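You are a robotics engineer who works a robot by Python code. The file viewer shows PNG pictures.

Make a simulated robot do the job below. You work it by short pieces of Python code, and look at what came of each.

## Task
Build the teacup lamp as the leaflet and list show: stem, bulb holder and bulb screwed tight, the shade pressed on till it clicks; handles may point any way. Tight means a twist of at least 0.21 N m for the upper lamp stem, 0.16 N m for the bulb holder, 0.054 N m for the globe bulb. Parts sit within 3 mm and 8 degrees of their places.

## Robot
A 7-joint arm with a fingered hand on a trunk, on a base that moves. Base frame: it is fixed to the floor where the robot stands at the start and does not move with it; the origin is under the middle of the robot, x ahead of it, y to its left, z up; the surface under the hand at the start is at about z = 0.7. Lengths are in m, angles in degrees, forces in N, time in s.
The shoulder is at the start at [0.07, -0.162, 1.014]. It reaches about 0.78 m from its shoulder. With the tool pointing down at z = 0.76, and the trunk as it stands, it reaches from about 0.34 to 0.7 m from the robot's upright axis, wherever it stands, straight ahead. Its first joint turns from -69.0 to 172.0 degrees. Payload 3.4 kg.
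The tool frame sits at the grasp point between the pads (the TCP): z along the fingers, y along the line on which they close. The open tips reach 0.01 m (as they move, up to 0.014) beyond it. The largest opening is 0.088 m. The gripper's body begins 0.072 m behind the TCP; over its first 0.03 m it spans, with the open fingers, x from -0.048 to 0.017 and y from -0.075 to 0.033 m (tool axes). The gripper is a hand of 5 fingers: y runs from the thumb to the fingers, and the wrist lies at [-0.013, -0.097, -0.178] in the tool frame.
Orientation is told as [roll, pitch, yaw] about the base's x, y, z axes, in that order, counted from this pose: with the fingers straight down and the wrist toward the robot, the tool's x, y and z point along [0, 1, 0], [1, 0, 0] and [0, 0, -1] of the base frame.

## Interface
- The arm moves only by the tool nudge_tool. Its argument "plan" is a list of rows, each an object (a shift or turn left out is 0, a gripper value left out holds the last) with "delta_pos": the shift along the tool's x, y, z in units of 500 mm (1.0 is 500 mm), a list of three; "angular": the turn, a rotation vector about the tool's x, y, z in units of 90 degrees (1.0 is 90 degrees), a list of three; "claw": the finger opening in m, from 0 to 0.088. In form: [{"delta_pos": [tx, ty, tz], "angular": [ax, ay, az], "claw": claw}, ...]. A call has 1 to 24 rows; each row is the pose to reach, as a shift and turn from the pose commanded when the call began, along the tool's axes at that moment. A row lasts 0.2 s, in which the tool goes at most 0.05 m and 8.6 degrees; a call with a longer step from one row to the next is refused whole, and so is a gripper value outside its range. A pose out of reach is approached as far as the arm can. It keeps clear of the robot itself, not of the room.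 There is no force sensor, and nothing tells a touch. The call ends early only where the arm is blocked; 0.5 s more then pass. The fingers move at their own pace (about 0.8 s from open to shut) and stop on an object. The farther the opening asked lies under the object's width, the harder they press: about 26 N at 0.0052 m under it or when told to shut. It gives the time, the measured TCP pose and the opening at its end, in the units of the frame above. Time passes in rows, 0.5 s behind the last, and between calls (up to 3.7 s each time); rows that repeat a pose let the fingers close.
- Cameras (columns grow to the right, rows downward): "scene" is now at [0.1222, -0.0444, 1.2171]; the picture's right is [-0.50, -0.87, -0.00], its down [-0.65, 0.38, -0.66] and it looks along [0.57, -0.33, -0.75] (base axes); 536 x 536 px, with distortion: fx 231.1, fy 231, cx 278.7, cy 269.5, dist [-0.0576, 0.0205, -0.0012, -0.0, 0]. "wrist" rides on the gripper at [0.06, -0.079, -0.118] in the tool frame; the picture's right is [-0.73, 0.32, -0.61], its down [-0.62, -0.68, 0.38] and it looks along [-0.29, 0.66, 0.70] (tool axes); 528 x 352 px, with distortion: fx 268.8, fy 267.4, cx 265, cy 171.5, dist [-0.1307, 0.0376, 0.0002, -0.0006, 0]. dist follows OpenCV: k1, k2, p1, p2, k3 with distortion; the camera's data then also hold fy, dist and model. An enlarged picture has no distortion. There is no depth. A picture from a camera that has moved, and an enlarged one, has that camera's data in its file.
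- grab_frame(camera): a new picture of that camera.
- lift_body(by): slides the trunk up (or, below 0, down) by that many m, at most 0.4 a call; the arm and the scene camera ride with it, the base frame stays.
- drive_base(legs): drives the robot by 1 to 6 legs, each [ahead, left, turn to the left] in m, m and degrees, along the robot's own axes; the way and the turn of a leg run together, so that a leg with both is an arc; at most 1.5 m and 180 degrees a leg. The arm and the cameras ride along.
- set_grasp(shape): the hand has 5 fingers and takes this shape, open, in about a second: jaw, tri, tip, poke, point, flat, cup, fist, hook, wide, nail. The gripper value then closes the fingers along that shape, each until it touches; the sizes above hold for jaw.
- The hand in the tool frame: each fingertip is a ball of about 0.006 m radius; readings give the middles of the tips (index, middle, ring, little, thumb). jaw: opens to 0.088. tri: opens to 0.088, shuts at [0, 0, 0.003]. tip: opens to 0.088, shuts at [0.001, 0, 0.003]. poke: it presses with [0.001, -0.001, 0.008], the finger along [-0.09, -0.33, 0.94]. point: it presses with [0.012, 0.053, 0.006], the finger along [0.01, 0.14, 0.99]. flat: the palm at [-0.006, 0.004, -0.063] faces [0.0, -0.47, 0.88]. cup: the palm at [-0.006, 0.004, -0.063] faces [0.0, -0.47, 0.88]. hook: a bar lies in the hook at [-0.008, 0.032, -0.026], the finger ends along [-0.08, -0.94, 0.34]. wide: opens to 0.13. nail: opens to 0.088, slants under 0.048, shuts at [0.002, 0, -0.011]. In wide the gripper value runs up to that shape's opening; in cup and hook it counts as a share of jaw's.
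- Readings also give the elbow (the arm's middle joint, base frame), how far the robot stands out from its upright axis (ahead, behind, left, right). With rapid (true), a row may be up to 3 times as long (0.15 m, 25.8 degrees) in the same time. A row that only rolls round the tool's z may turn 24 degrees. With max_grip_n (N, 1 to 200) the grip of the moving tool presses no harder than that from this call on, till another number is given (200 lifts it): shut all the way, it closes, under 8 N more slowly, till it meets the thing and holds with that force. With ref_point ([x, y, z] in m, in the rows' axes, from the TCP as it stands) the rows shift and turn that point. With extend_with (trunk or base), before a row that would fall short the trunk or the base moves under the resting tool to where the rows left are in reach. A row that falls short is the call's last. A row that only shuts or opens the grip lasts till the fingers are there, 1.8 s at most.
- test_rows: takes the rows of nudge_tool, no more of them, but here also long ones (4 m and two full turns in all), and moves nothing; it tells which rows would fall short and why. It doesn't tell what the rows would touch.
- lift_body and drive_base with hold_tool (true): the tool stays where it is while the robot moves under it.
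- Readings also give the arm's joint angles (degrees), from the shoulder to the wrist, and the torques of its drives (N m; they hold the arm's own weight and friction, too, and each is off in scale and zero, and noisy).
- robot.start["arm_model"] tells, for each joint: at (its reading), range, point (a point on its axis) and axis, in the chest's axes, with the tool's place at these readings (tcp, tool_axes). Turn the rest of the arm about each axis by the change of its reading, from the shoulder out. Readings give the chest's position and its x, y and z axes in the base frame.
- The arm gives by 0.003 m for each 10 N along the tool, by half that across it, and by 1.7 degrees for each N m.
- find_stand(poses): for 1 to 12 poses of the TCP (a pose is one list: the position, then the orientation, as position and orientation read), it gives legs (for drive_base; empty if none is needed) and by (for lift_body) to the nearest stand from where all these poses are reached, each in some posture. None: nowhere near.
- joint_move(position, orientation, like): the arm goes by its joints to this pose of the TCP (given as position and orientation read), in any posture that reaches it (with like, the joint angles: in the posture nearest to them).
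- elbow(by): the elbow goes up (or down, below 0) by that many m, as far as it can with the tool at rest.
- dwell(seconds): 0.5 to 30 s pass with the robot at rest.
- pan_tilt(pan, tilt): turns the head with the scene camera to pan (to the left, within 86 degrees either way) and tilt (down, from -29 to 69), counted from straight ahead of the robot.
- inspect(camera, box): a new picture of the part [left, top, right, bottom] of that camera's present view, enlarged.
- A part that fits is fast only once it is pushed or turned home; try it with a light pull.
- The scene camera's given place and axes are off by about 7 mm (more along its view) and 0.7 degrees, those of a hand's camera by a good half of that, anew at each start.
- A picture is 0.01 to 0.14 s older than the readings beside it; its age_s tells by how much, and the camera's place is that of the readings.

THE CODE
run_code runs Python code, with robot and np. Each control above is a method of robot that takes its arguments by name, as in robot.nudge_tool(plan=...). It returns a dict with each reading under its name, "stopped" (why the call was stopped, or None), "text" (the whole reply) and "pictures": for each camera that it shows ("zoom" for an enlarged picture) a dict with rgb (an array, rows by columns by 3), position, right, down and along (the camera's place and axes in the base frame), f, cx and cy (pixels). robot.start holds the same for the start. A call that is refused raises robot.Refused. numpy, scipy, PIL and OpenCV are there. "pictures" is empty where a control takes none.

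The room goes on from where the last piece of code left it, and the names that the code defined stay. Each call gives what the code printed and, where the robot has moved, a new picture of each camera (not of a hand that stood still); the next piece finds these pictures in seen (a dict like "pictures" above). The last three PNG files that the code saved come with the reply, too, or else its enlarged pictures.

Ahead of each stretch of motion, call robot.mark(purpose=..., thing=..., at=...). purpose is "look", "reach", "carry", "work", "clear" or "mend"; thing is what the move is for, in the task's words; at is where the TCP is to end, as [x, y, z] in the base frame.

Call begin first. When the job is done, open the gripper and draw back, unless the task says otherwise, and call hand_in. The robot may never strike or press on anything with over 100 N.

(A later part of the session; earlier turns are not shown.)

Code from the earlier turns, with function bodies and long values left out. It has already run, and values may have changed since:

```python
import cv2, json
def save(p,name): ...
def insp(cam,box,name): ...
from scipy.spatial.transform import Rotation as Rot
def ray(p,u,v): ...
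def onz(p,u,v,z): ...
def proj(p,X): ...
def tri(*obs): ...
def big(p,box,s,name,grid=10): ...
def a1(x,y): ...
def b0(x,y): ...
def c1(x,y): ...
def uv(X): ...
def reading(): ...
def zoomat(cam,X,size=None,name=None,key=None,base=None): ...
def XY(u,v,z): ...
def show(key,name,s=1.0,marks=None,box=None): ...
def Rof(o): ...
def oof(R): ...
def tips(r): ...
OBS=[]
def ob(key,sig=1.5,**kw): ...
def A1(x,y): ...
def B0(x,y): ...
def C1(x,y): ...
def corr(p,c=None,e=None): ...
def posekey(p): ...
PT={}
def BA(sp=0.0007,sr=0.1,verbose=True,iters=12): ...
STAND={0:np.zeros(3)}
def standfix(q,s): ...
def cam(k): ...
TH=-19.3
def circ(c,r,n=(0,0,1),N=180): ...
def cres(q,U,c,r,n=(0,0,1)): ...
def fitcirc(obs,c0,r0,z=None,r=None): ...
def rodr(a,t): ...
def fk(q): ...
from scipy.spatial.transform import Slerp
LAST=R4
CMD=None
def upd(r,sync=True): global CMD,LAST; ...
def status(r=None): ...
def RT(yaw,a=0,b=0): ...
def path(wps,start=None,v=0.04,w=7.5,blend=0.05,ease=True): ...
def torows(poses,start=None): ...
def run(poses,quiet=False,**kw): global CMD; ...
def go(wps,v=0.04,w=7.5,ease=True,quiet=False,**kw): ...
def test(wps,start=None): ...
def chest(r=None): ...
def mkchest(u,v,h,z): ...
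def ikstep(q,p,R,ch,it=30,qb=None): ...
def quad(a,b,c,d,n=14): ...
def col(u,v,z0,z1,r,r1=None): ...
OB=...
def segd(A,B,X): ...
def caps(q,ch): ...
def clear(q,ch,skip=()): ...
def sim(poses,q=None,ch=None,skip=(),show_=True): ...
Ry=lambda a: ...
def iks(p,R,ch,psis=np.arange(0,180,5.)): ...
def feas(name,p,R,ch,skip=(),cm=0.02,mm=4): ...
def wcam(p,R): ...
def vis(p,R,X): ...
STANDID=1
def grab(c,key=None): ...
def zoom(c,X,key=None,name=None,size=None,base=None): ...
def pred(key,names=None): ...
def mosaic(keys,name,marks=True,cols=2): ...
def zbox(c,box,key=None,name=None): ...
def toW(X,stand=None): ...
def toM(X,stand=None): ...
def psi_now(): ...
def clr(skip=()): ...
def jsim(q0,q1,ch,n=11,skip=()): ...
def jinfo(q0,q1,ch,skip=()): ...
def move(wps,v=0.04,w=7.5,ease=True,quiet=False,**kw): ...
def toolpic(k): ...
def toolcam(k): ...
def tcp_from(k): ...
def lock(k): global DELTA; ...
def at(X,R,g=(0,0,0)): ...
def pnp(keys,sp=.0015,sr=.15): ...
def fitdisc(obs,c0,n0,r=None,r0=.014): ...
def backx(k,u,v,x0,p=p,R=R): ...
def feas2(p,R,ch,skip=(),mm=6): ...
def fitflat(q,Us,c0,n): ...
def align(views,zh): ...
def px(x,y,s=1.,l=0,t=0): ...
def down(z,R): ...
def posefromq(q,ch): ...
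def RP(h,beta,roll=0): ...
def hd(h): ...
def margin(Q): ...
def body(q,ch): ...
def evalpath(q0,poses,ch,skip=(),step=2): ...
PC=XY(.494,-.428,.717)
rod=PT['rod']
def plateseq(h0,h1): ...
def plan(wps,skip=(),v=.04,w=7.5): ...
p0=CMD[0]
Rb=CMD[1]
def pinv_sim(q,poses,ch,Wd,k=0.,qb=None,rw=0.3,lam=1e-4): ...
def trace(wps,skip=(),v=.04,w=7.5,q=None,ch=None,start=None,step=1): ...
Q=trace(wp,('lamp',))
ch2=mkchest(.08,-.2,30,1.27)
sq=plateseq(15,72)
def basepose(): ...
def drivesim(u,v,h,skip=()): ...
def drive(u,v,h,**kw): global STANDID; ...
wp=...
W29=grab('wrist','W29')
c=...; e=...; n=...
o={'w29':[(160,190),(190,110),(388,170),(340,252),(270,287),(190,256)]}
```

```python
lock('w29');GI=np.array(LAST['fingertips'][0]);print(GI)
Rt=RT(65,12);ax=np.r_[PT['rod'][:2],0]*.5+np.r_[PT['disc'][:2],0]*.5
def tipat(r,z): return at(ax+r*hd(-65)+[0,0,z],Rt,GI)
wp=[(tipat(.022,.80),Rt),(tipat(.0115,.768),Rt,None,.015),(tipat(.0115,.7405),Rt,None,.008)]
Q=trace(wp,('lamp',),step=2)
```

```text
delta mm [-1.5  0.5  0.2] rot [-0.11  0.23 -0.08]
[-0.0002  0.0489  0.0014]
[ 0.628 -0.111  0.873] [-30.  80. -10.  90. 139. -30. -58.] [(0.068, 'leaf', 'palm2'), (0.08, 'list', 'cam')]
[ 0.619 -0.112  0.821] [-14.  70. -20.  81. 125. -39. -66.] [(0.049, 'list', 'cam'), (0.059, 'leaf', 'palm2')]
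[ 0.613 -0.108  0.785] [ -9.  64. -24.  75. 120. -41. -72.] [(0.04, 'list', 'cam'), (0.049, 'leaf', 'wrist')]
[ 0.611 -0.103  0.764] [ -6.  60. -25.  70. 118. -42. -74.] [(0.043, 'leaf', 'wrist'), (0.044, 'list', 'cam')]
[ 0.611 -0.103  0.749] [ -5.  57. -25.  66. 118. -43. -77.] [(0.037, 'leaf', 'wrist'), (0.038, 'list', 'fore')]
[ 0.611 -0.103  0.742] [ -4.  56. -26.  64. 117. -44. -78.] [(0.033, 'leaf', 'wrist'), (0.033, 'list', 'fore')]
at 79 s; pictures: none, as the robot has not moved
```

```python
robot.mark(purpose="work",thing="rubber washer, pressed home on the rod",at=wp[-1][0].round(3).tolist())
move(wp);clr(('lamp',))
W30=grab('wrist','W30');zoom('wrist',PT['disc'],'w30',base=W30,size=130);zoom('scene',PT['disc'],'s30');mosaic(['w30','s30'],'a.png')
```

```text
t 81.4 stop None pos [ 0.543  -0.2996  0.7404] uv [ 0.6115 -0.1033  0.7404] ori [11.9, -0.1, 45.7] grip 0.0878 nail
  q [-3.7, 54.7, -24.5, 63.5, 116.2, -44.4, -77.8] tq [3.92, 10.49, 2.76, 1.11, 0.33, -0.14, -0.04] elbow uv [ 0.4206 -0.2488  1.0832] base [0.1572, 0.0117, 10.5] chest z 1.2719
  meas-cmd mm [ 0.5 -0.1 -1.7] deg [ 0.   -0.14 -0.  ]
  psi 96.0 {'list': (0.031, 'fore'), 'leaf': (0.033, 'wrist')}
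w30 {'disc': (267.4, 179.3)}
s30 {'bulb': (333.0, 18.6), 'colh': (187.8, 12.7), 'disc': (268.4, 263.9), 'rFR': (373.6, 135.0), 'rod': (355.4, 126.5), 'footBL': (515.7, 102.8), 'wa': (81.9, 88.3)}
at 81 s; pictures: scene, wrist, a.png
```

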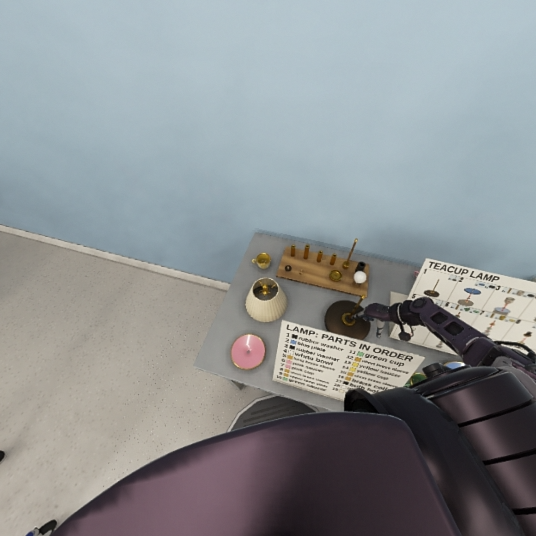

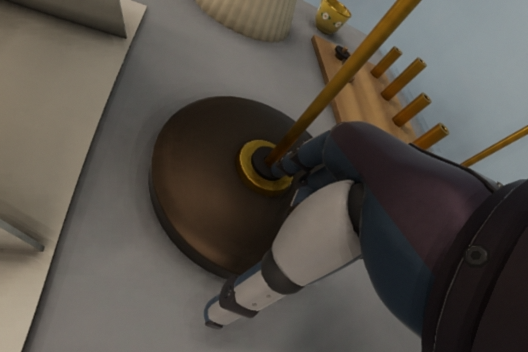

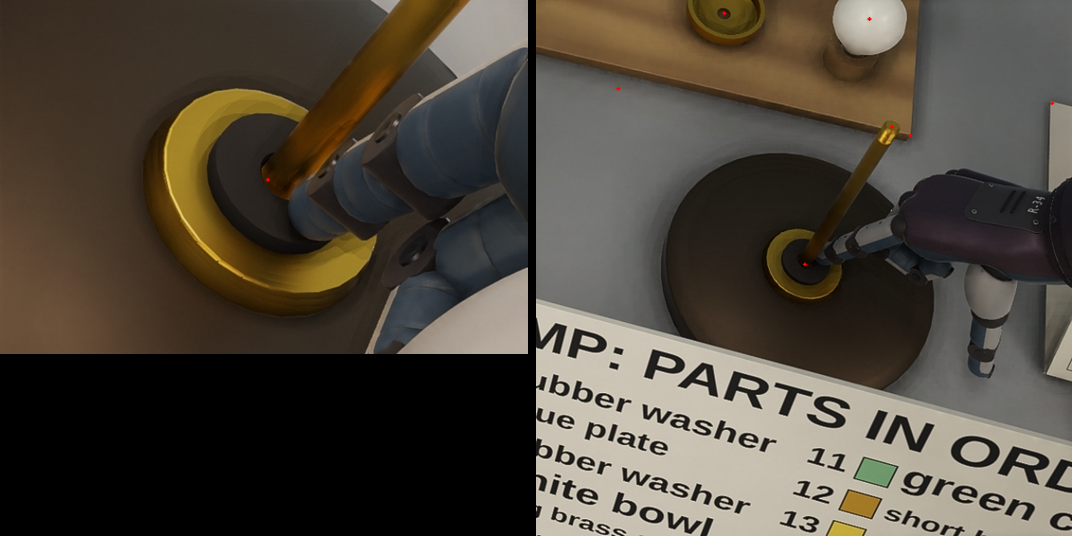

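```python
robot.mark(purpose="clear",thing="rubber washer",at=XY(.615,-.135,.89).round(3).tolist())
wp=[(tipat(.025,.78),Rt),(XY(.615,-.135,.89),RT(55,12))]
mg,c=plan(wp,('lamp',));assert c>.025
move(wp);c,l=drivesim(.08,-.2,30);assert c>.025
robot.mark(purpose="reach",thing="blue plate",at=plateseq(15,72)[1][0].round(3).tolist())
drive(.08,-.2,30)
upd(robot.pan_tilt(pan=-35,tilt=52),False)
```

```text
plan: end q [-63.  80.  24.  95. 132. -30. -61.] margin 3 clear (0.036, 'leaf', 'wrist') err 0.0001
t 83.1 stop None pos [ 0.5337 -0.3314  0.891 ] uv [ 0.6132 -0.1364  0.891 ] ori [11.6, -0.3, 35.8] grip 0.0878 nail
  q [-66.7, 79.9, 27.3, 96.2, 132.0, -29.3, -61.2] tq [2.22, 4.95, 3.83, 0.52, 0.25, -0.01, 0.02] elbow uv [ 0.4144 -0.3234  1.231 ] base [0.1573, 0.0117, 10.5] chest z 1.2697
  meas-cmd mm [-2.1 -0.7  1. ] deg [-0.15 -0.48  0.1 ]
drive clearance (0.032, 'lamp', 'tips') legs 0.115
t 85.4 stop None pos [ 0.3889 -0.5566  0.8911] uv [ 0.551  -0.3968  0.8911] ori [11.7, -0.4, 36.2] grip 0.0878 nail
  q [-66.7, 79.7, 27.5, 96.2, 131.8, -29.6, -61.2] tq [1.93, 4.8, 4.11, 0.84, 0.23, 0.12, 0.04] elbow uv [ 0.3489 -0.5858  1.2317] base [0.0085, -0.2144, 10.9] chest z 1.2704
  meas-cmd mm [0. 0. 0.] deg [0. 0. 0.]
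  base uv [ 0.0797 -0.1998  0.    ] 30.200000000000003
at 87 s; pictures: scene, wrist
```

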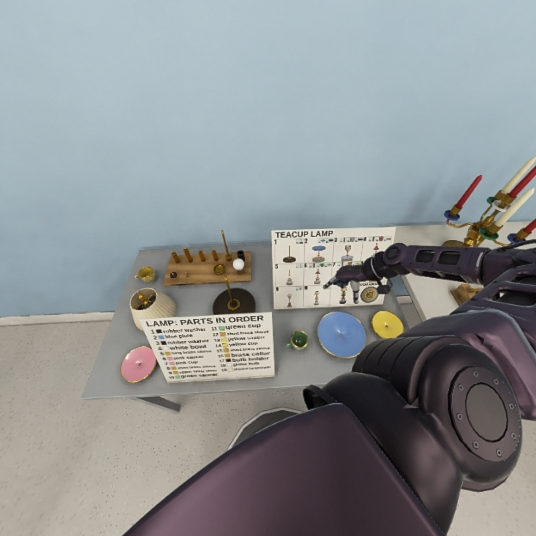

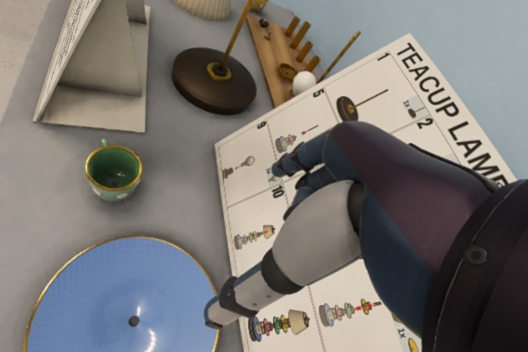

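```python
for n in ('wa',): PT.pop(n,None)
OBS[:]=[o for o in OBS if o[1]!='wa']
S31=grab('scene','S31');W31=grab('wrist','W31')
zoom('scene',PC,'s31p',base=S31);zoom('scene',XY(.72,-.03,.78),'s31r',base=S31);zoom('scene',XY(.83,.17,.74),'s31k',base=S31);zoom('scene',XY(.5,-.24,.8),'s31g',base=S31)
zbox('wrist',[15,210,235,352],'w31p');zoom('wrist',PT['gcup'],'w31g',base=W31);zbox('wrist',[190,0,370,120],'w31r')
mosaic(['s31p','s31r','s31k','s31g'],'a.png');mosaic(['w31p','w31g','w31r'],'b.png')
```

```text
s31p {'blueh': (264.3, 272.5), 'gcup': (19.5, 298.5), 'leafBR': (511.4, 94.1), 'yelh': (533.2, 226.7)}
s31r {'bulb': (338.5, 196.3), 'colh': (228.2, 230.2), 'disc': (308.5, 431.9), 'hold': (349.8, 127.9), 'listTR': (534.9, 480.5), 'peg2': (25.6, 247.9), 'rBR': (414.3, 122.5), 'rFR': (411.1, 291.7), 'rod': (259.9, 272.9), 'sl2': (21.9, 107.6), 'sl3': (111.3, 123.0), 'sl4': (190.8, 119.2)}
s31k {'colh': (488.7, 307.2), 'peg1': (209.8, 328.6), 'peg2': (289.6, 324.7), 'rBL': (198.7, 223.2), 'rod': (519.9, 349.2), 'sl1': (215.8, 209.8), 'sl2': (285.9, 186.7), 'sl3': (373.8, 201.9), 'sl4': (452.0, 198.1), 'stem': (500.7, 80.3), 'tabBL': (12.1, 191.3), 'rFL': (151.2, 394.9)}
s31g {'gcup': (333.0, 349.2), 'listTR': (172.6, 189.6), 'rFR': (49.2, 1.5)}
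w31p {'blueh': (298.5, 262.3)}
w31g {'gcup': (277.1, 180.4)}
w31r {'bulb': (325.1, 252.5), 'colh': (278.0, 226.8), 'disc': (94.5, 215.7), 'hold': (391.6, 281.3), 'peg1': (220.2, 70.3), 'peg2': (232.9, 106.5), 'rBL': (300.0, 101.0), 'rFR': (252.0, 338.0), 'sl1': (309.4, 64.7), 'sl2': (338.3, 79.2), 'sl3': (343.6, 138.4), 'sl4': (362.7, 179.6), 'stem': (482.0, 100.7), 'tabBL': (297.0, 50.9), 'rFL': (166.0, 52.4)}
at 87 s; pictures: a.png, b.png
```

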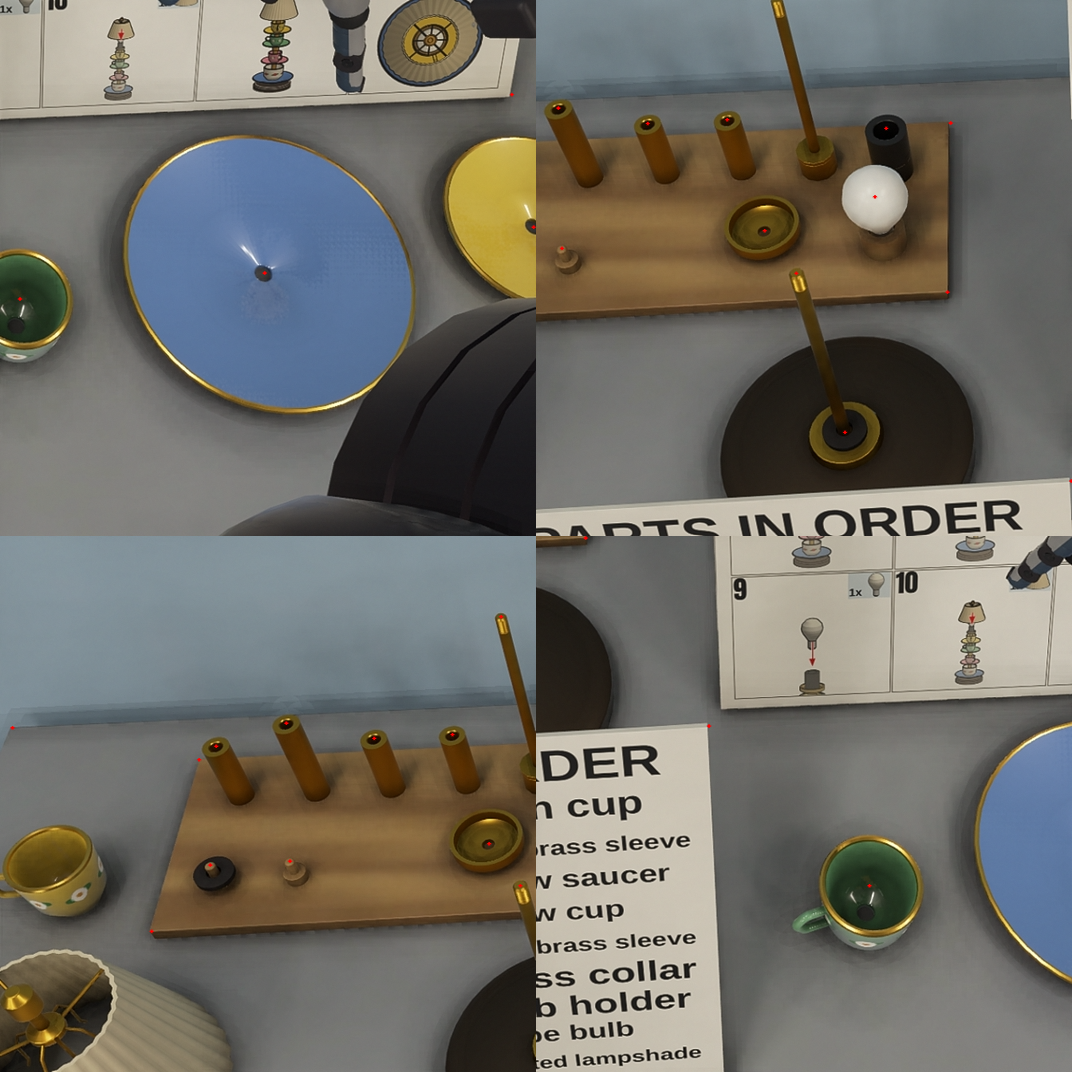

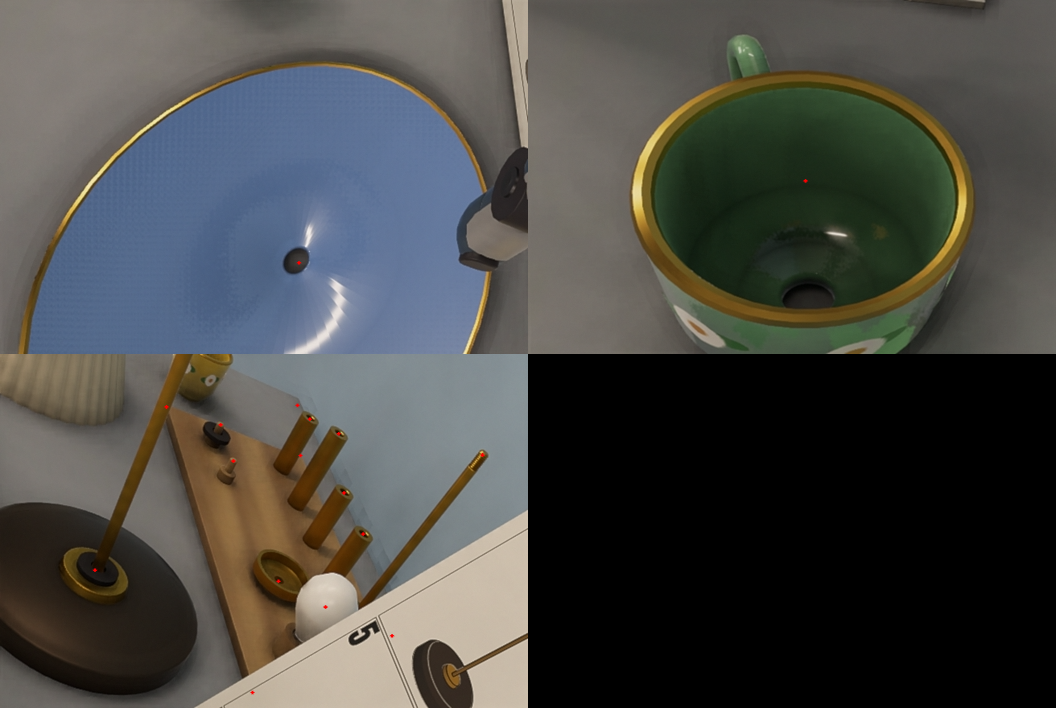

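```python
ob('s31p',blueh=(263,273),leafBR=(510,96));ob('s31r',colh=(228,231),rod=(260,273),sl2=(22,107),sl3=(112,122),sl4=(191,119),peg2=(25,248),hold=(350,127),disc=(308,432),rBR=(413,122))
ob('s31k',peg1=(210,329),sl1=(216,209),stem=(501,81),rFL=(151,395));ob('s31g',listTR=(172,189))
ob('w31p',blueh=(296,260));ob('w31r',disc=(94,217),peg1=(218,71),peg2=(232,107),sl1=(310,64),sl2=(339,79),sl3=(344,138),sl4=(363,179),stem=(482,100),colh=(279,228))
BA(sp=.0008,sr=.12)
def snap(k,c,r,n=(0,0,1),N=72,w=7,mode='gold'):
    q=cam(k) if isinstance(k,str) else k;im=cv2.GaussianBlur(q['rgb'].astype(np.float32),(0,0),.8)
    G=(im[...,0]+im[...,1])/2-im[...,2] if mode=='gold' else None
    U=proj(q,circ(c,r,n,N));T=np.roll(U,-1,0)-np.roll(U,1,0);Nn=np.c_[T[:,1],-T[:,0]];Nn/=np.linalg.norm(Nn,axis=1)[:,None];out=[]
    s=np.arange(-w,w+.01,.25)
    for u,nn in zip(U,Nn):
        P_=(u+s[:,None]*nn).astype(np.float32)
        if P_.min()<1 or P_[:,0].max()>im.shape[1]-2 or P_[:,1].max()>im.shape[0]-2: continue
        g=cv2.remap(G,P_[:,0][None],P_[:,1][None],cv2.INTER_LINEAR)[0]
        base=max(g[0],g[-1])
        if g.max()-base<20: continue
        wt=np.clip(g-(base+g.max())/2,0,None);out.append(u+nn*(wt@s/wt.sum()))
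    return np.array(out)
def rimfit(keys,c,r,w=8,z=None):
    for it in range(3):
        o={k:snap(k,c,r,w=w[k] if isinstance(w,dict) else w) for k in keys}
        if it:
            o={k:U[np.abs(cres(cam(k),U,c,r))<.0012] for k,U in o.items() if len(U)}
        c,r,e=fitcirc({k:U for k,U in o.items() if len(U)},c,r,z=z)
    print({k:len(U) for k,U in o.items()},uv(c),round(r,4),round(e,5));return c,r
PC,PR=rimfit(['s31p','w31p','s3_blue','s4_blue'],PC,.085,w=10)
GC,GR=rimfit(['s31g','w31g','s3_blue','s4_blue'],XY(.474,-.275,.745),.028,w={'s31g':7,'w31g':30,'s3_blue':7,'s4_blue':7})
KC,KR=rimfit(['w18p','s4_shade','s28r'],XY(.434,.254,.713),.056,w=10)
print('blue hole',uv(PT['blueh']),'pink hole',uv(PT['pinkh']),'rod',uv(PT['rod']),uv(PT['disc']))
print('hole r',fitcirc({'w31p':[(283,262),(298,247),(309,258),(294,274)]},PT['blueh'],.005,z=PT['blueh'][2]))
print('table z from cup hole',uv(tri((cam('w31g'),280,297),(cam('s31g'),330,376))[0]))
```

```text
cost 125.0 552
scene [  1.1  -3.6 -14.3] [-0.08 -0.35 -1.  ] sd [1.2 1.1 1.1] [0.09 0.1  0.1 ]
wrist [ 0.8 -2.6 -4.7] [-0.05  0.14  0.04] sd [0.6 0.7 0.8] [0.09 0.09 0.1 ]
stands {0: array([-0., -0.,  0.]), 1: array([0.0007, 0.    , 0.0011]), 2: array([0.001 , 0.0003, 0.0009])}
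W0 rms 0.77 [ 0.4 -0.4 -0.2] [0.04 0.07 0.05] [('gcup', [0.3, 1.9])]
{'s31p': 72, 'w31p': 41, 's3_blue': 63, 's4_blue': 72} [ 0.4961 -0.4279  0.7164] 0.0851 0.00031
{'s31g': 72, 'w31g': 72, 's3_blue': 72, 's4_blue': 72} [ 0.4736 -0.2745  0.7472] 0.0273 0.00026
{'w18p': 66, 's4_shade': 58, 's28r': 35} [0.4335 0.254  0.7136] 0.0557 0.00022
blue hole [ 0.4959 -0.428   0.7031] pink hole [0.4337 0.2546 0.7035] rod [ 0.6288 -0.0485  0.8994] [ 0.6282 -0.0485  0.7307]
hole r (array([ 0.3266, -0.568 ,  0.7031]), np.float64(0.005166740911136281), np.float64(8.631053998759307e-06))
table z from cup hole [ 0.4738 -0.275   0.7032]
at 87 s; pictures: none, as the robot has not moved
```

```python
ZT=0.6995;H0=15;Rp=RP(H0,20);GF=np.array([0,0.014,0.003])
Xf=np.r_[PC[:2],ZT+.0062]-.071*hd(H0);DELTA=toW(PC)-PC
pre=at(Xf-.04*hd(H0)+[0,0,.07],Rp,GF);ch=chest();qn=np.array(LAST['joint angles']);print(uv(pre))
for ps0,q,m in iks(pre,Rp,ch,np.array([70,80.,90])):
    if q[5]<0 and q[1]<90:
        print(ps0,q.round(),jinfo(qn,q,ch))
        sq=[(at(Xf,Rp,GF),Rp),(at(Xf,Rp,GF)+[0,0,.08],RP(H0,0)),(XY(.55,-.30,.93),RP(50,0)),(rod-.07*hd(72)+[0,0,.03],RP(72,0)),(np.r_[rod[:2],.748]-.07*hd(72),RP(72,0))]
        Q,mg,w,e=evalpath(q,path(sq,start=(pre,Rp)),ch,('lamp',));print('   ',mg,w,e,Q[-1].round(),Q.min(0).round(),Q.max(0).round())
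```

```text
[ 0.3896 -0.4566  0.7899]
70.0 [-45.  -8.  47. 110.  52. -48. 135.] (np.float64(0.025), np.float64(0.79), np.float64(0.209), (0.126, 'leaf', 'palm2'))
    16 (np.float64(-0.003), 'self', '') 0.0002 [  9.  14.   6.  54.  76. -49.  88.] [-44.  -7.   5.  54.  50. -65.  88.] [  9.  23.  46. 118.  80. -33. 136.]
80.0 [-50.  -2.  40. 110.  51. -41. 142.] (np.float64(0.018), np.float64(0.79), np.float64(0.204), (0.126, 'leaf', 'palm2'))
    17 (0.025, 'leaf', 'cam') 0.0002 [  9.  18.  -3.  54.  83. -44.  89.] [-49.  -2.  -4.  54.  50. -56.  89.] [  9.  32.  39. 118.  86. -21. 142.]
90.0 [-55.   4.  33. 110.  48. -34. 152.] (np.float64(0.013), np.float64(0.79), np.float64(0.202), (0.126, 'leaf', 'palm2'))
    9 (0.025, 'leaf', 'cam') 0.0001 [  9.  22. -10.  54.  90. -40.  89.] [-57.   4. -13.  54.  48. -47.  89.] [  9.  41.  32. 118.  90.   4. 151.]
at 87 s; pictures: none, as the robot has not moved
```

```python
upd(robot.set_grasp(shape='tri'),False)
upd(robot.joint_move(position=pre.tolist(),orientation=oof(Rp).tolist(),like=[-50,-2,40,110,51,-41,142]));status();clr()
pre2=at(Xf-.035*hd(H0)+[0,0,.012],Rp,GF)
move([(pre2+[0,0,.035],Rp,0.016,.02),(pre2,Rp,0.016,.02)]);print(LAST['fingertips'])
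W32=grab('wrist','W32');zbox('wrist',[90,130,330,290],'w32');zoom('scene',Xf,'s32');show('w32','a.png',s=1.5);show('s32','b.png',s=1.5)
```

```text
Traceback (most recent call last):
  File "code83", line 3, in <module>
    upd(robot.joint_move(position=pre.tolist(),orientation=oof(Rp).tolist(),like=[-50,-2,40,110,51,-41,142]));status();clr()
        ~~~~~~~~~~~~~~~~^^^^^^^^^^^^^^^^^^^^^^^^^^^^^^^^^^^^^^^^^^^^^^^^^^^^^^^^^^^^^^^^^^^^^^^^^^^^^^^^^^^^
Refused: it found no way there; nothing moved
at 88 s; pictures: scene, wrist
```

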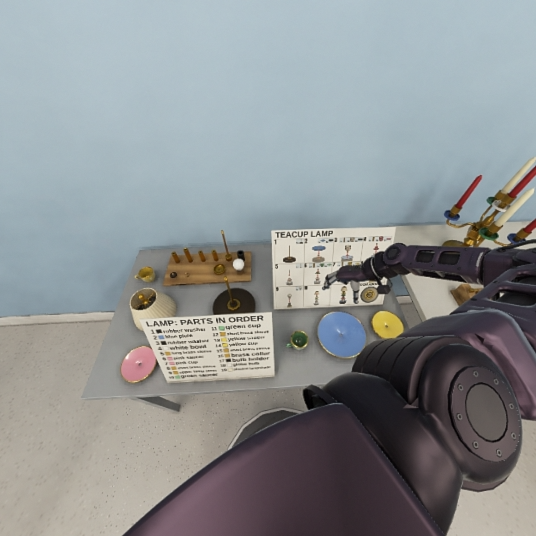

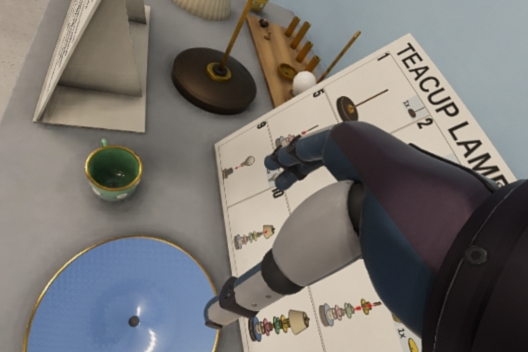

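```python
status()
print(robot.find_stand(poses=[np.r_[pre,oof(Rp)].tolist()])['text'])
Rs=Slerp([0,1],Rot.from_matrix([CMD[1],Rp]))
wps=[(XY(.50,-.42,.89),RT(0,5,-5)),(XY(.47,-.44,.88),RT(-60,0,-25)),(XY(.44,-.45,.85),RT(-115,0,-48)),(pre,Rp)]
test(wps);Q=trace(wps,step=3)
```

```text
t 87.5 stop None pos [ 0.3892 -0.5551  0.8921] uv [ 0.5508 -0.3953  0.8921] ori [11.8, -0.3, 36.4] grip 0.0833 tri
  q [-66.8, 79.7, 27.6, 96.2, 131.8, -29.6, -61.1] tq [2.24, 4.96, 3.92, 0.53, 0.33, 0.06, 0.01] elbow uv [ 0.3489 -0.5858  1.2317] base [0.0085, -0.2145, 10.9] chest z 1.2703
  meas-cmd mm [0.3 1.5 1. ] deg [0.02 0.14 0.2 ]
legs: []
by: 0.0
every row is in reach
fingertips at the last pose, as now bent (base frame): [[0.201, -0.565, 0.743], [0.205, -0.551, 0.748], [0.176, -0.534, 0.812], [0.173, -0.524, 0.815], [0.235, -0.56, 0.837]]
[ 0.537 -0.403  0.891] [-87.  78.  43. 105. 113. -15. -32.] [(0.14, 'leaf', 'palm2'), (0.209, 'list', 'palm1')]
[ 0.517 -0.412  0.89 ] [-74.  65.  35. 118.  44. -27.  43.] [(0.167, 'leaf', 'palm2'), (0.198, 'list', 'cam')]
[ 0.498 -0.421  0.889] [-62.  53.  31. 126.  29. -51.  61.] [(0.175, 'list', 'cam'), (0.192, 'leaf', 'palm1')]
[ 0.487 -0.428  0.886] [-55.  51.  29. 127.  32. -67.  76.] [(0.17, 'list', 'cam'), (0.195, 'leaf', 'palm1')]
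[ 0.476 -0.436  0.882] [-49.  49.  29. 125.  38. -81.  90.] [(0.181, 'list', 'cam'), (0.2, 'leaf', 'palm1')]
[ 0.465 -0.442  0.875] [-46.  44.  31. 122.  43. -88. 102.] [(0.21, 'leaf', 'palm1'), (0.21, 'list', 'cam')]
[ 0.454 -0.445  0.864] [-45.  35.  37. 119.  48. -87. 111.] [(0.22, 'leaf', 'cam'), (0.249, 'list', 'cam')]
[ 0.443 -0.449  0.853] [-44.  26.  42. 117.  52. -85. 119.] [(0.23, 'leaf', 'cam'), (0.266, 'list', 'wrist')]
[ 0.424 -0.452  0.831] [-44.  11.  46. 116.  50. -76. 125.] [(0.26, 'leaf', 'palm1'), (0.275, 'list', 'wrist')]
[ 0.403 -0.455  0.806] [-43.  -4.  50. 114.  50. -63. 128.] [(0.266, 'list', 'palm2'), (0.275, 'leaf', 'palm1')]
[ 0.39  -0.457  0.79 ] [-41. -12.  52. 111.  51. -53. 129.] [(0.253, 'list', 'palm2'), (0.285, 'leaf', 'palm1')]
at 88 s; pictures: scene, wrist
```

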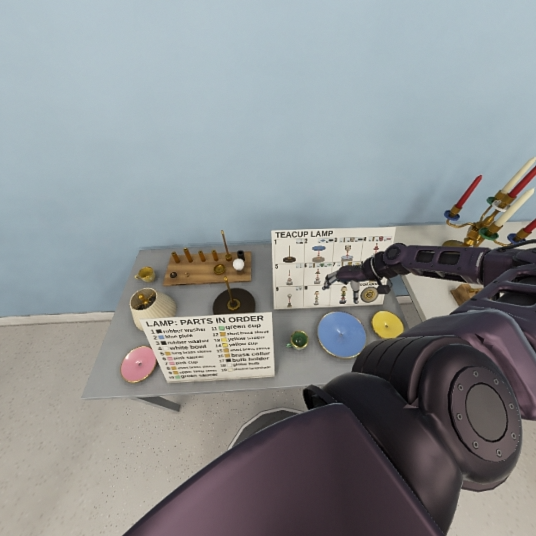

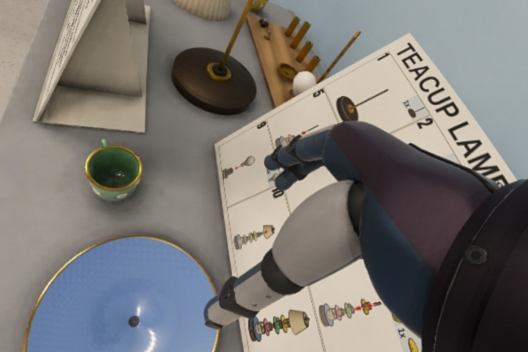

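```python
pre2=at(Xf-.035*hd(H0)+[0,0,.012],Rp,GF)
wps=[(XY(.50,-.42,.89),RT(0,5,-5),0.016),(XY(.47,-.44,.88),RT(-60,0,-25),0.016),(XY(.43,-.45,.84),RT(-120,0,-52),0.016),(pre2+[0,0,.04],Rp,0.016),(pre2,Rp,0.016,.02)]
move(wps,w=8.2);clr();print(LAST['fingertips'])
W32=grab('wrist','W32');zbox('wrist',[90,130,330,290],'w32');zoom('scene',Xf,'s32');show('w32','a.png',s=1.5);show('s32','b.png',s=1.5)
```

```text
NOT MOVED: would fall short: row 14, 15 (row 14: joint 1, 7 at its end (1 is at the shoulder); short by 0.002 m and 17.0 degrees; another posture of the arm reaches the last pose; with extend_with the robot looks for a place from which the rows are in reach)
fingertips at the last pose, as now bent (base frame): [[0.206, -0.565, 0.685], [0.21, -0.551, 0.69], [0.181, -0.535, 0.754], [0.178, -0.525, 0.757], [0.24, -0.56, 0.779]]
Traceback (most recent call last):
  File "code85", line 4, in <module>
    move(wps,w=8.2);clr();print(LAST['fingertips'])
    ~~~~^^^^^^^^^^^
  File "code32", line 6, in move
    if not t.startswith('every row'): print('NOT MOVED:',t);raise RuntimeError('short')
                                                            ^^^^^^^^^^^^^^^^^^^^^^^^^^^
RuntimeError: short
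at 88 s; pictures: scene, wrist
```

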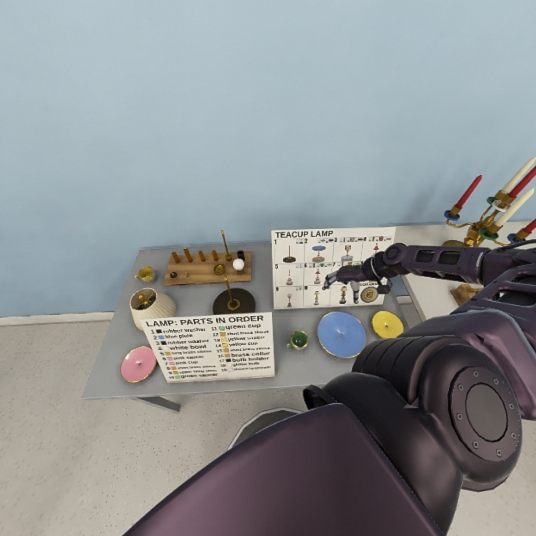

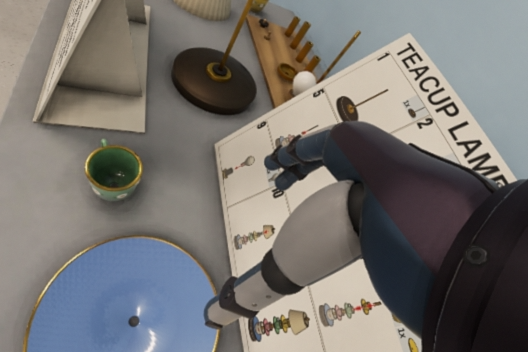

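```python
def fulltest(wps,v=.04,w=7.5):
    ps_=path(wps,v=v,w=w);return robot.test_rows(plan=torows(ps_[::-1][::(len(ps_)+23)//24][::-1]))['text'].split('\n')[0][:200]
for H0 in (35,45,55):
    Rp=RP(H0,20);Xf=np.r_[PC[:2],ZT+.0062]-.071*hd(H0);pre2=at(Xf-.035*hd(H0)+[0,0,.012],Rp,GF)
    wps=[(XY(.51,-.43,.88),RT(0,5,-15),0.016),(XY(.47,-.47,.85),RT(-60,0,-40),0.016),(pre2+[0,0,.045],Rp,0.016),(pre2,Rp,0.016,.02)]
    sq=[(at(Xf,Rp,GF),Rp),(at(Xf,Rp,GF)+[0,0,.08],RP(H0,0)),(XY(.55,-.30,.93),RP(60,0)),(rod-.07*hd(70)+[0,0,.03],RP(70,0)),(np.r_[rod[:2],.748]-.07*hd(70),RP(70,0))]
    print(H0,fulltest(wps),'|',fulltest(wps+sq));plan(wps);plan(wps+sq,('lamp',))
```

```text
35 would fall short: row 15 (row 15: joint 1, 7 at its end (1 is at the shoulder); short by 0.003 m and 40.0 degrees; another posture of the arm reaches the last pose; with extend_with the robot looks fo | would fall short: row 10, 11 (row 10: joint 1, 7 at its end (1 is at the shoulder); short by 0.004 m and 46.0 degrees; another posture of the arm reaches the last pose; with extend_with the robot look
plan: end q [-52.  25.  21.  83.  95. -26. 104.] margin -29 clear (0.125, 'leaf', 'palm2') err 0.0002
plan: end q [  8.  24. -16.  57.  93. -35.  93.] margin -28 clear (0.029, 'leaf', 'palm1') err 0.0002
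45 would fall short: row 15 (row 15: joint 7 at its end (1 is at the shoulder); short by 0.006 m and 69.0 degrees; another posture of the arm reaches the last pose; with extend_with the robot looks for a | would fall short: row 10 (row 10: joint 7 at its end (1 is at the shoulder); short by 0.009 m and 66.0 degrees; another posture of the arm reaches the last pose; with extend_with the robot looks for a
plan: end q [-49.  30.  22.  75. 105. -35.  88.] margin -29 clear (0.125, 'leaf', 'palm2') err 0.0002
plan: end q [  8.  25. -19.  57.  96. -33.  93.] margin -29 clear (0.029, 'leaf', 'palm1') err 0.0002
55 every row is in reach | every row is in reach
plan: end q [-44.  35.  21.  65. 111. -44.  75.] margin -29 clear (0.125, 'leaf', 'palm2') err 0.0002
plan: end q [  9.  26. -22.  57.  99. -31.  92.] margin -29 clear (0.029, 'leaf', 'palm1') err 0.0002
at 88 s; pictures: scene, wrist
```

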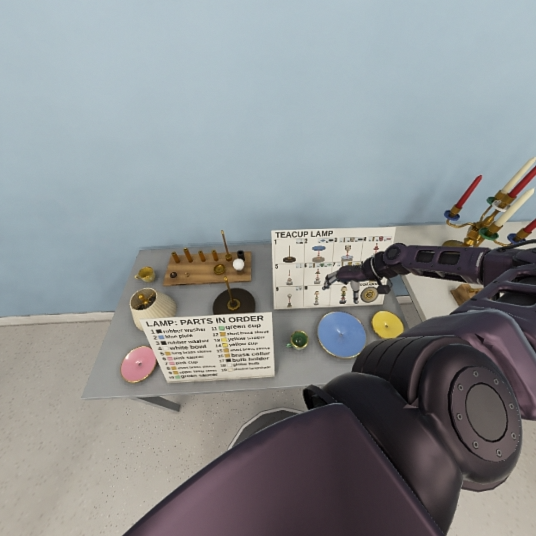

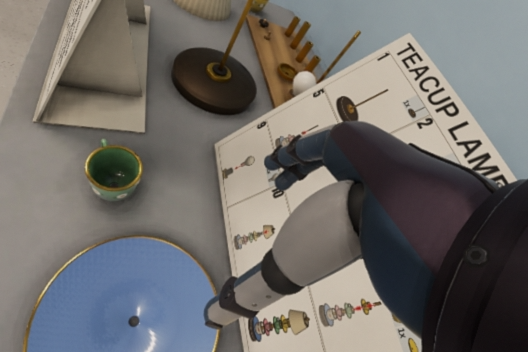

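```python
H0=42;Rp=RP(H0,20);Xf=np.r_[PC[:2],ZT+.0062]-.071*hd(H0)
pre=at(Xf-.04*hd(H0)+[0,0,.07],Rp,GF);qn=np.array(LAST['joint angles'])
c=[(ps0,q) for ps0,q,m in iks(pre,Rp,ch,np.array([85.])) if q[5]<0 and q[1]<90][0][1];print(c.round(),jinfo(qn,c,ch),body(c,ch))
upd(robot.joint_move(position=pre.tolist(),orientation=oof(Rp).tolist(),like=c.tolist()));status();clr()
```

```text
[-51.  17.  42.  92.  83. -50. 104.] (np.float64(0.03), np.float64(0.79), np.float64(0.213), (0.126, 'leaf', 'palm2')) 0.11665424486011533
t 91.1 stop None pos [ 0.2246 -0.6086  0.7899] uv [ 0.4131 -0.5002  0.7899] ori [-0.6, 69.9, -157.6] grip 0.0856 tri
  q [-51.4, 17.3, 41.9, 92.4, 82.8, -50.5, 104.2] tq [-5.79, 5.29, 3.19, 2.66, 0.33, 0.13, -0.08] elbow uv [ 0.0918 -0.5091  1.0746] base [0.0085, -0.2145, 10.9] chest z 1.2705
  meas-cmd mm [0. 0. 0.] deg [0. 0. 0.]
  psi 85.0 {}
at 91 s; pictures: scene, wrist
```

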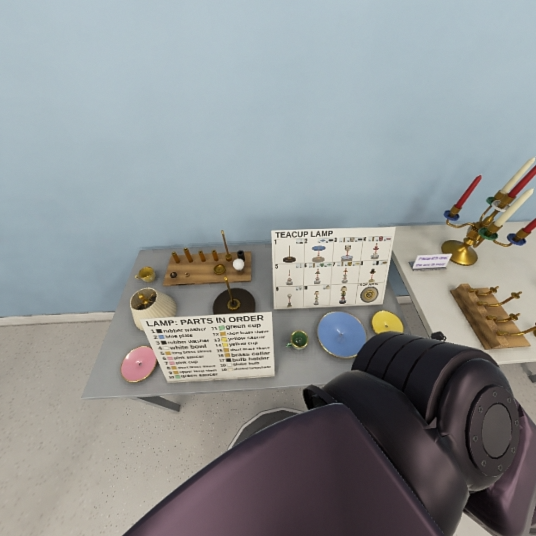

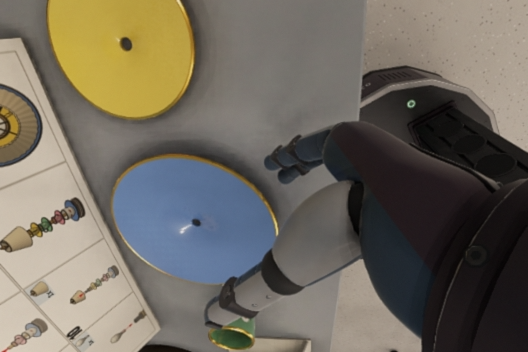

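```python
W32=grab('wrist','W32');zoom('wrist',PC,'w32p',base=W32,size=220);zbox('wrist',[20,0,220,133],'w32y');zbox('wrist',[340,50,528,200],'w32b')
ob('W32',.7,blueh=(196,222.5),yelh=(126,44))
mosaic(['w32p','w32y'],'a.png');show('w32b','b.png',s=2);print(pred('W32'))
```

```text
w32p {'blueh': (287.3, 147.8)}
w32y {'leafBR': (8.7, 99.1), 'yelh': (302.1, 131.3)}
{'blueh': (198.2, 220.0), 'gcup': (234.0, 338.5), 'leafBR': (21.6, 37.7), 'listBR': (312.4, 334.8), 'rBR': (39.1, 337.0), 'rFR': (108.7, 346.6), 'yelh': (129.8, 43.8), 'footBL': (62.4, 312.4)}
at 91 s; pictures: a.png, b.png
```

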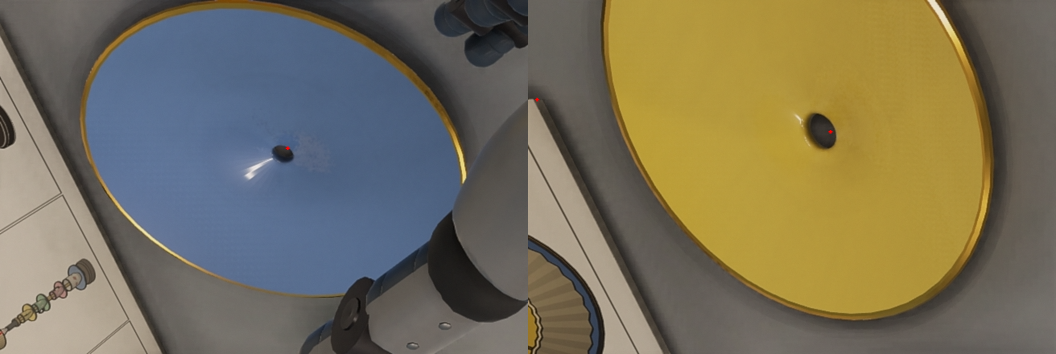

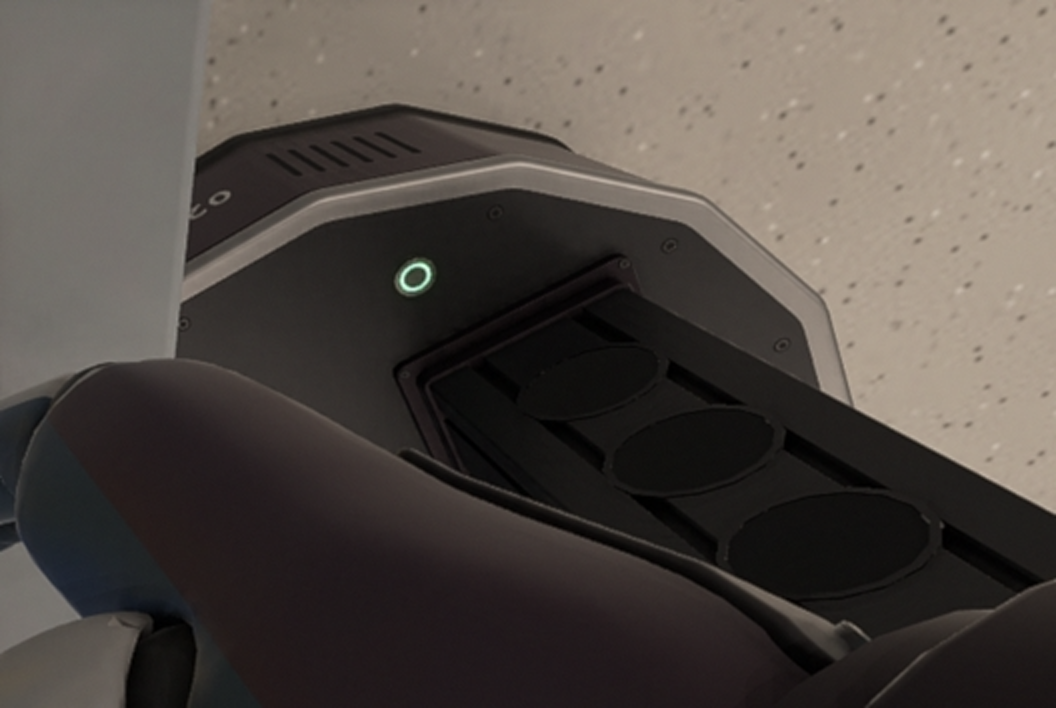

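```python
ob('w32p',blueh=(283,154));ob('w32y',yelh=(294,131),leafBR=(12,99));ob('s31p',yelh=(531,227))
BA(sp=.0008,sr=.12)
P_,h_=basepose();Rb_=Rot.from_euler('z',h_,degrees=True).as_matrix();q=cam('w32b')
for z in (.2,.25,.3):
    print(z,[ (Rb_.T@(onz(q,*px(x,y,2),z)-P_))[:2].round(3) for x,y in ((433,384),(622,288),(515,160),(310,195),(700,196))])
print('table edge',uv(onz(q,*px(195,20,2),.70)),uv(onz(q,*px(175,300,2),.70)))
YC,YR=fitcirc({'w32y':[(77,60),(110,170),(210,280),(320,316),(400,295),(455,200),(458,130),(420,20)],'s31p':[(447,200),(470,152),(480,270)]},XY(.512,-.6,.7136),.056,z=.7136)[:2];print('yellow',uv(YC),YR,uv(PT['yelh']))
PC,PR=rimfit(['s31p','w31p','s3_blue','s4_blue','w32p'],PC,.085,w=10)
lock('w32p');Xf=np.r_[PC[:2],ZT+.0062]-.071*hd(H0)
pre2=at(Xf-.03*hd(H0)+[0,0,.008],Rp,GF)
move([(pre+[0,0,-.02],Rp,0.016,.01),(pre2+[0,0,.012],Rp,0.016,.015),(pre2,Rp,0.016,.01)]);print(LAST['fingertips'])
W33=grab('wrist','W33');zbox('wrist',[60,110,330,300],'w33');show('w33','a.png',s=1.5)
```

```text
cost 131.2 564
scene [  1.5  -3.8 -14. ] [-0.06 -0.38 -1.01] sd [1.2 1.1 1. ] [0.09 0.09 0.1 ]
wrist [ 1.1 -2.9 -4.7] [-0.03  0.14  0.03] sd [0.5 0.6 0.8] [0.09 0.08 0.1 ]
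stands {0: array([-0., -0.,  0.]), 1: array([0.0005, 0.0001, 0.0012]), 2: array([ 0.0005,  0.0004, -0.    ])}
W0 rms 0.77 [ 0.3 -0.3 -0.2] [0.04 0.07 0.05] [('gcup', [0.3, 1.9])]
W12 rms 0.59 [ 0.6  0.1 -0.1] [-0.01  0.03  0.08] [('peg1', [0.1, -1.5])]
0.2 [array([-0.077, -0.092]), array([-0.187, -0.093]), array([-0.159, -0.2  ]), array([-0.058, -0.244]), array([-0.236, -0.125])]
0.25 [array([-0.067, -0.122]), array([-0.169, -0.123]), array([-0.143, -0.222]), array([-0.049, -0.263]), array([-0.215, -0.152])]
0.3 [array([-0.057, -0.151]), array([-0.151, -0.152]), array([-0.127, -0.244]), array([-0.04 , -0.282]), array([-0.194, -0.179])]
table edge [ 0.3436 -0.5864  0.7   ] [ 0.3422 -0.5404  0.7   ]
yellow [ 0.5159 -0.6026  0.7136] 0.05645229424412129 [ 0.5154 -0.6015  0.7037]
{'s31p': 72, 'w31p': 41, 's3_blue': 63, 's4_blue': 72, 'w32p': 51} [ 0.496  -0.4272  0.718 ] 0.0849 0.00038
delta mm [-1.6  1.6 -0. ] rot [ 0.01 -0.01  0.1 ]
t 93.2 stop None pos [ 0.2338 -0.6054  0.7307] uv [ 0.4208 -0.4941  0.7307] ori [1.1, 69.9, -156.5] grip 0.0133 tri
  q [-41.8, 17.0, 37.9, 77.8, 83.1, -47.2, 94.7] tq [-5.75, 4.38, 1.27, 0.09, -0.67, 0.23, -0.05] elbow uv [ 0.1193 -0.4879  1.0379] base [0.0085, -0.2145, 10.9] chest z 1.2715
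  meas-cmd mm [-0.1 -1.6  2.9] deg [-0.39 -0.06 -0.23]
[[0.0074, 0.0146, 0.0041], [-0.0071, 0.0096, 0.0021], [-0.0205, -0.0066, -0.0454], [-0.0306, -0.0076, -0.052], [0.0002, -0.0144, 0.0014]]
at 93 s; pictures: scene, wrist, a.png
```

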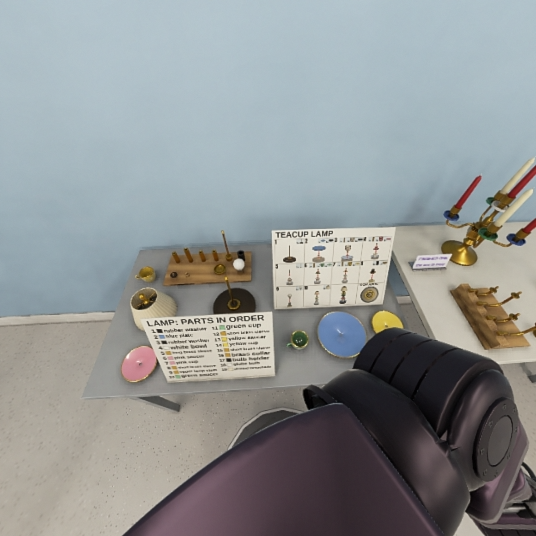

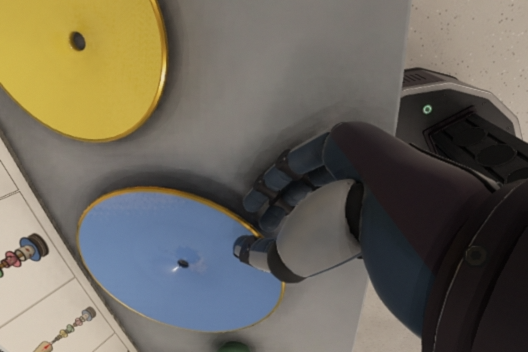

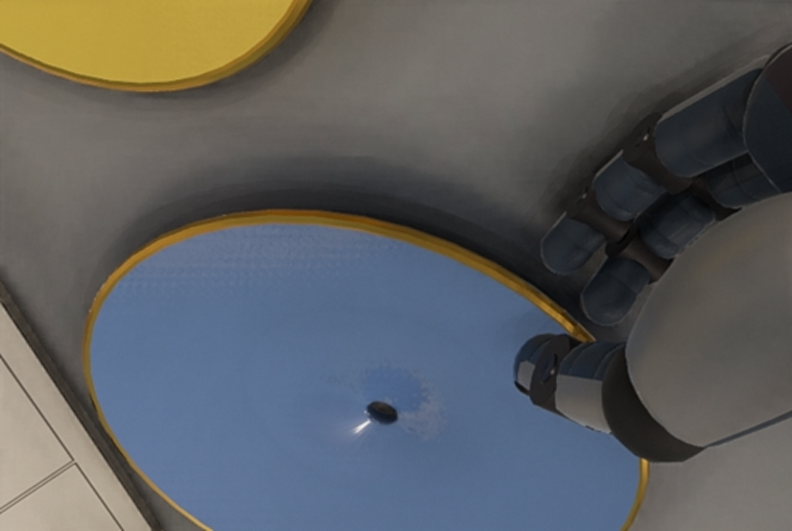

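```python
ob('w33',blueh=px(381,412,1.5));ob('W33',.7,yelh=(78,41.5));pnp(['w33','W33']);p,R=lock('w33')
ft=np.array(LAST['fingertips']);print([uv(p+R@f).round(4) for f in ft[[0,1,4]]])
DELTA=DELTA+[0,0,.002]
Rp=RP(H0,42);GF=np.array([0,0.0146,0.003])
def fing(r,h,R,hdg=None,C=None): return at(np.r_[(PC if C is None else C)[:2],ZT+h]-r*hd(H0 if hdg is None else hdg),R,GF)
move([(fing(.102,.022,RP(H0,32)),RP(H0,32),None,.01),(fing(.097,.009,Rp),Rp,None,.006)],w=5);print(LAST['fingertips'])
W34=grab('wrist','W34');zbox('wrist',[60,110,330,300],'w34');show('w34','a.png',s=1.5);print(pred('W34'))
```

```text
pnp [ 0.6 -0.3  0.5] [0.01 0.03 0.  ] res [ 0.1 -0.1  0.1  0. ]
delta mm [-1.3  1.9 -2.7] rot [ 0.36 -0.02  0.26]
[array([ 0.4263, -0.5003,  0.7155]), array([ 0.4165, -0.4896,  0.7208]), array([ 0.4269, -0.4898,  0.7436])]
t 95.4 stop None pos [ 0.2441 -0.6003  0.7215] uv [ 0.4288 -0.4859  0.7215] ori [0.0, 48.2, -157.6] grip 0.0157 tri
  q [-41.1, 22.4, 29.9, 90.3, 48.2, -56.9, 133.9] tq [-2.86, 5.73, 1.86, 2.44, 0.18, 0.01, 0.0] elbow uv [ 0.1388 -0.5007  1.0437] base [0.0084, -0.2145, 10.9] chest z 1.2702
  meas-cmd mm [ 1.  -0.6  0.9] deg [ 0.08 -0.18 -0.3 ]
[[0.0074, 0.0146, 0.0041], [-0.0066, 0.0123, 0.0038], [-0.0205, -0.0066, -0.0454], [-0.0306, -0.0076, -0.052], [0.0007, -0.0139, 0.0027]]
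{'blueh': (171.4, 302.9), 'yelh': (72.0, 36.7)}
at 95 s; pictures: scene, wrist, a.png
```

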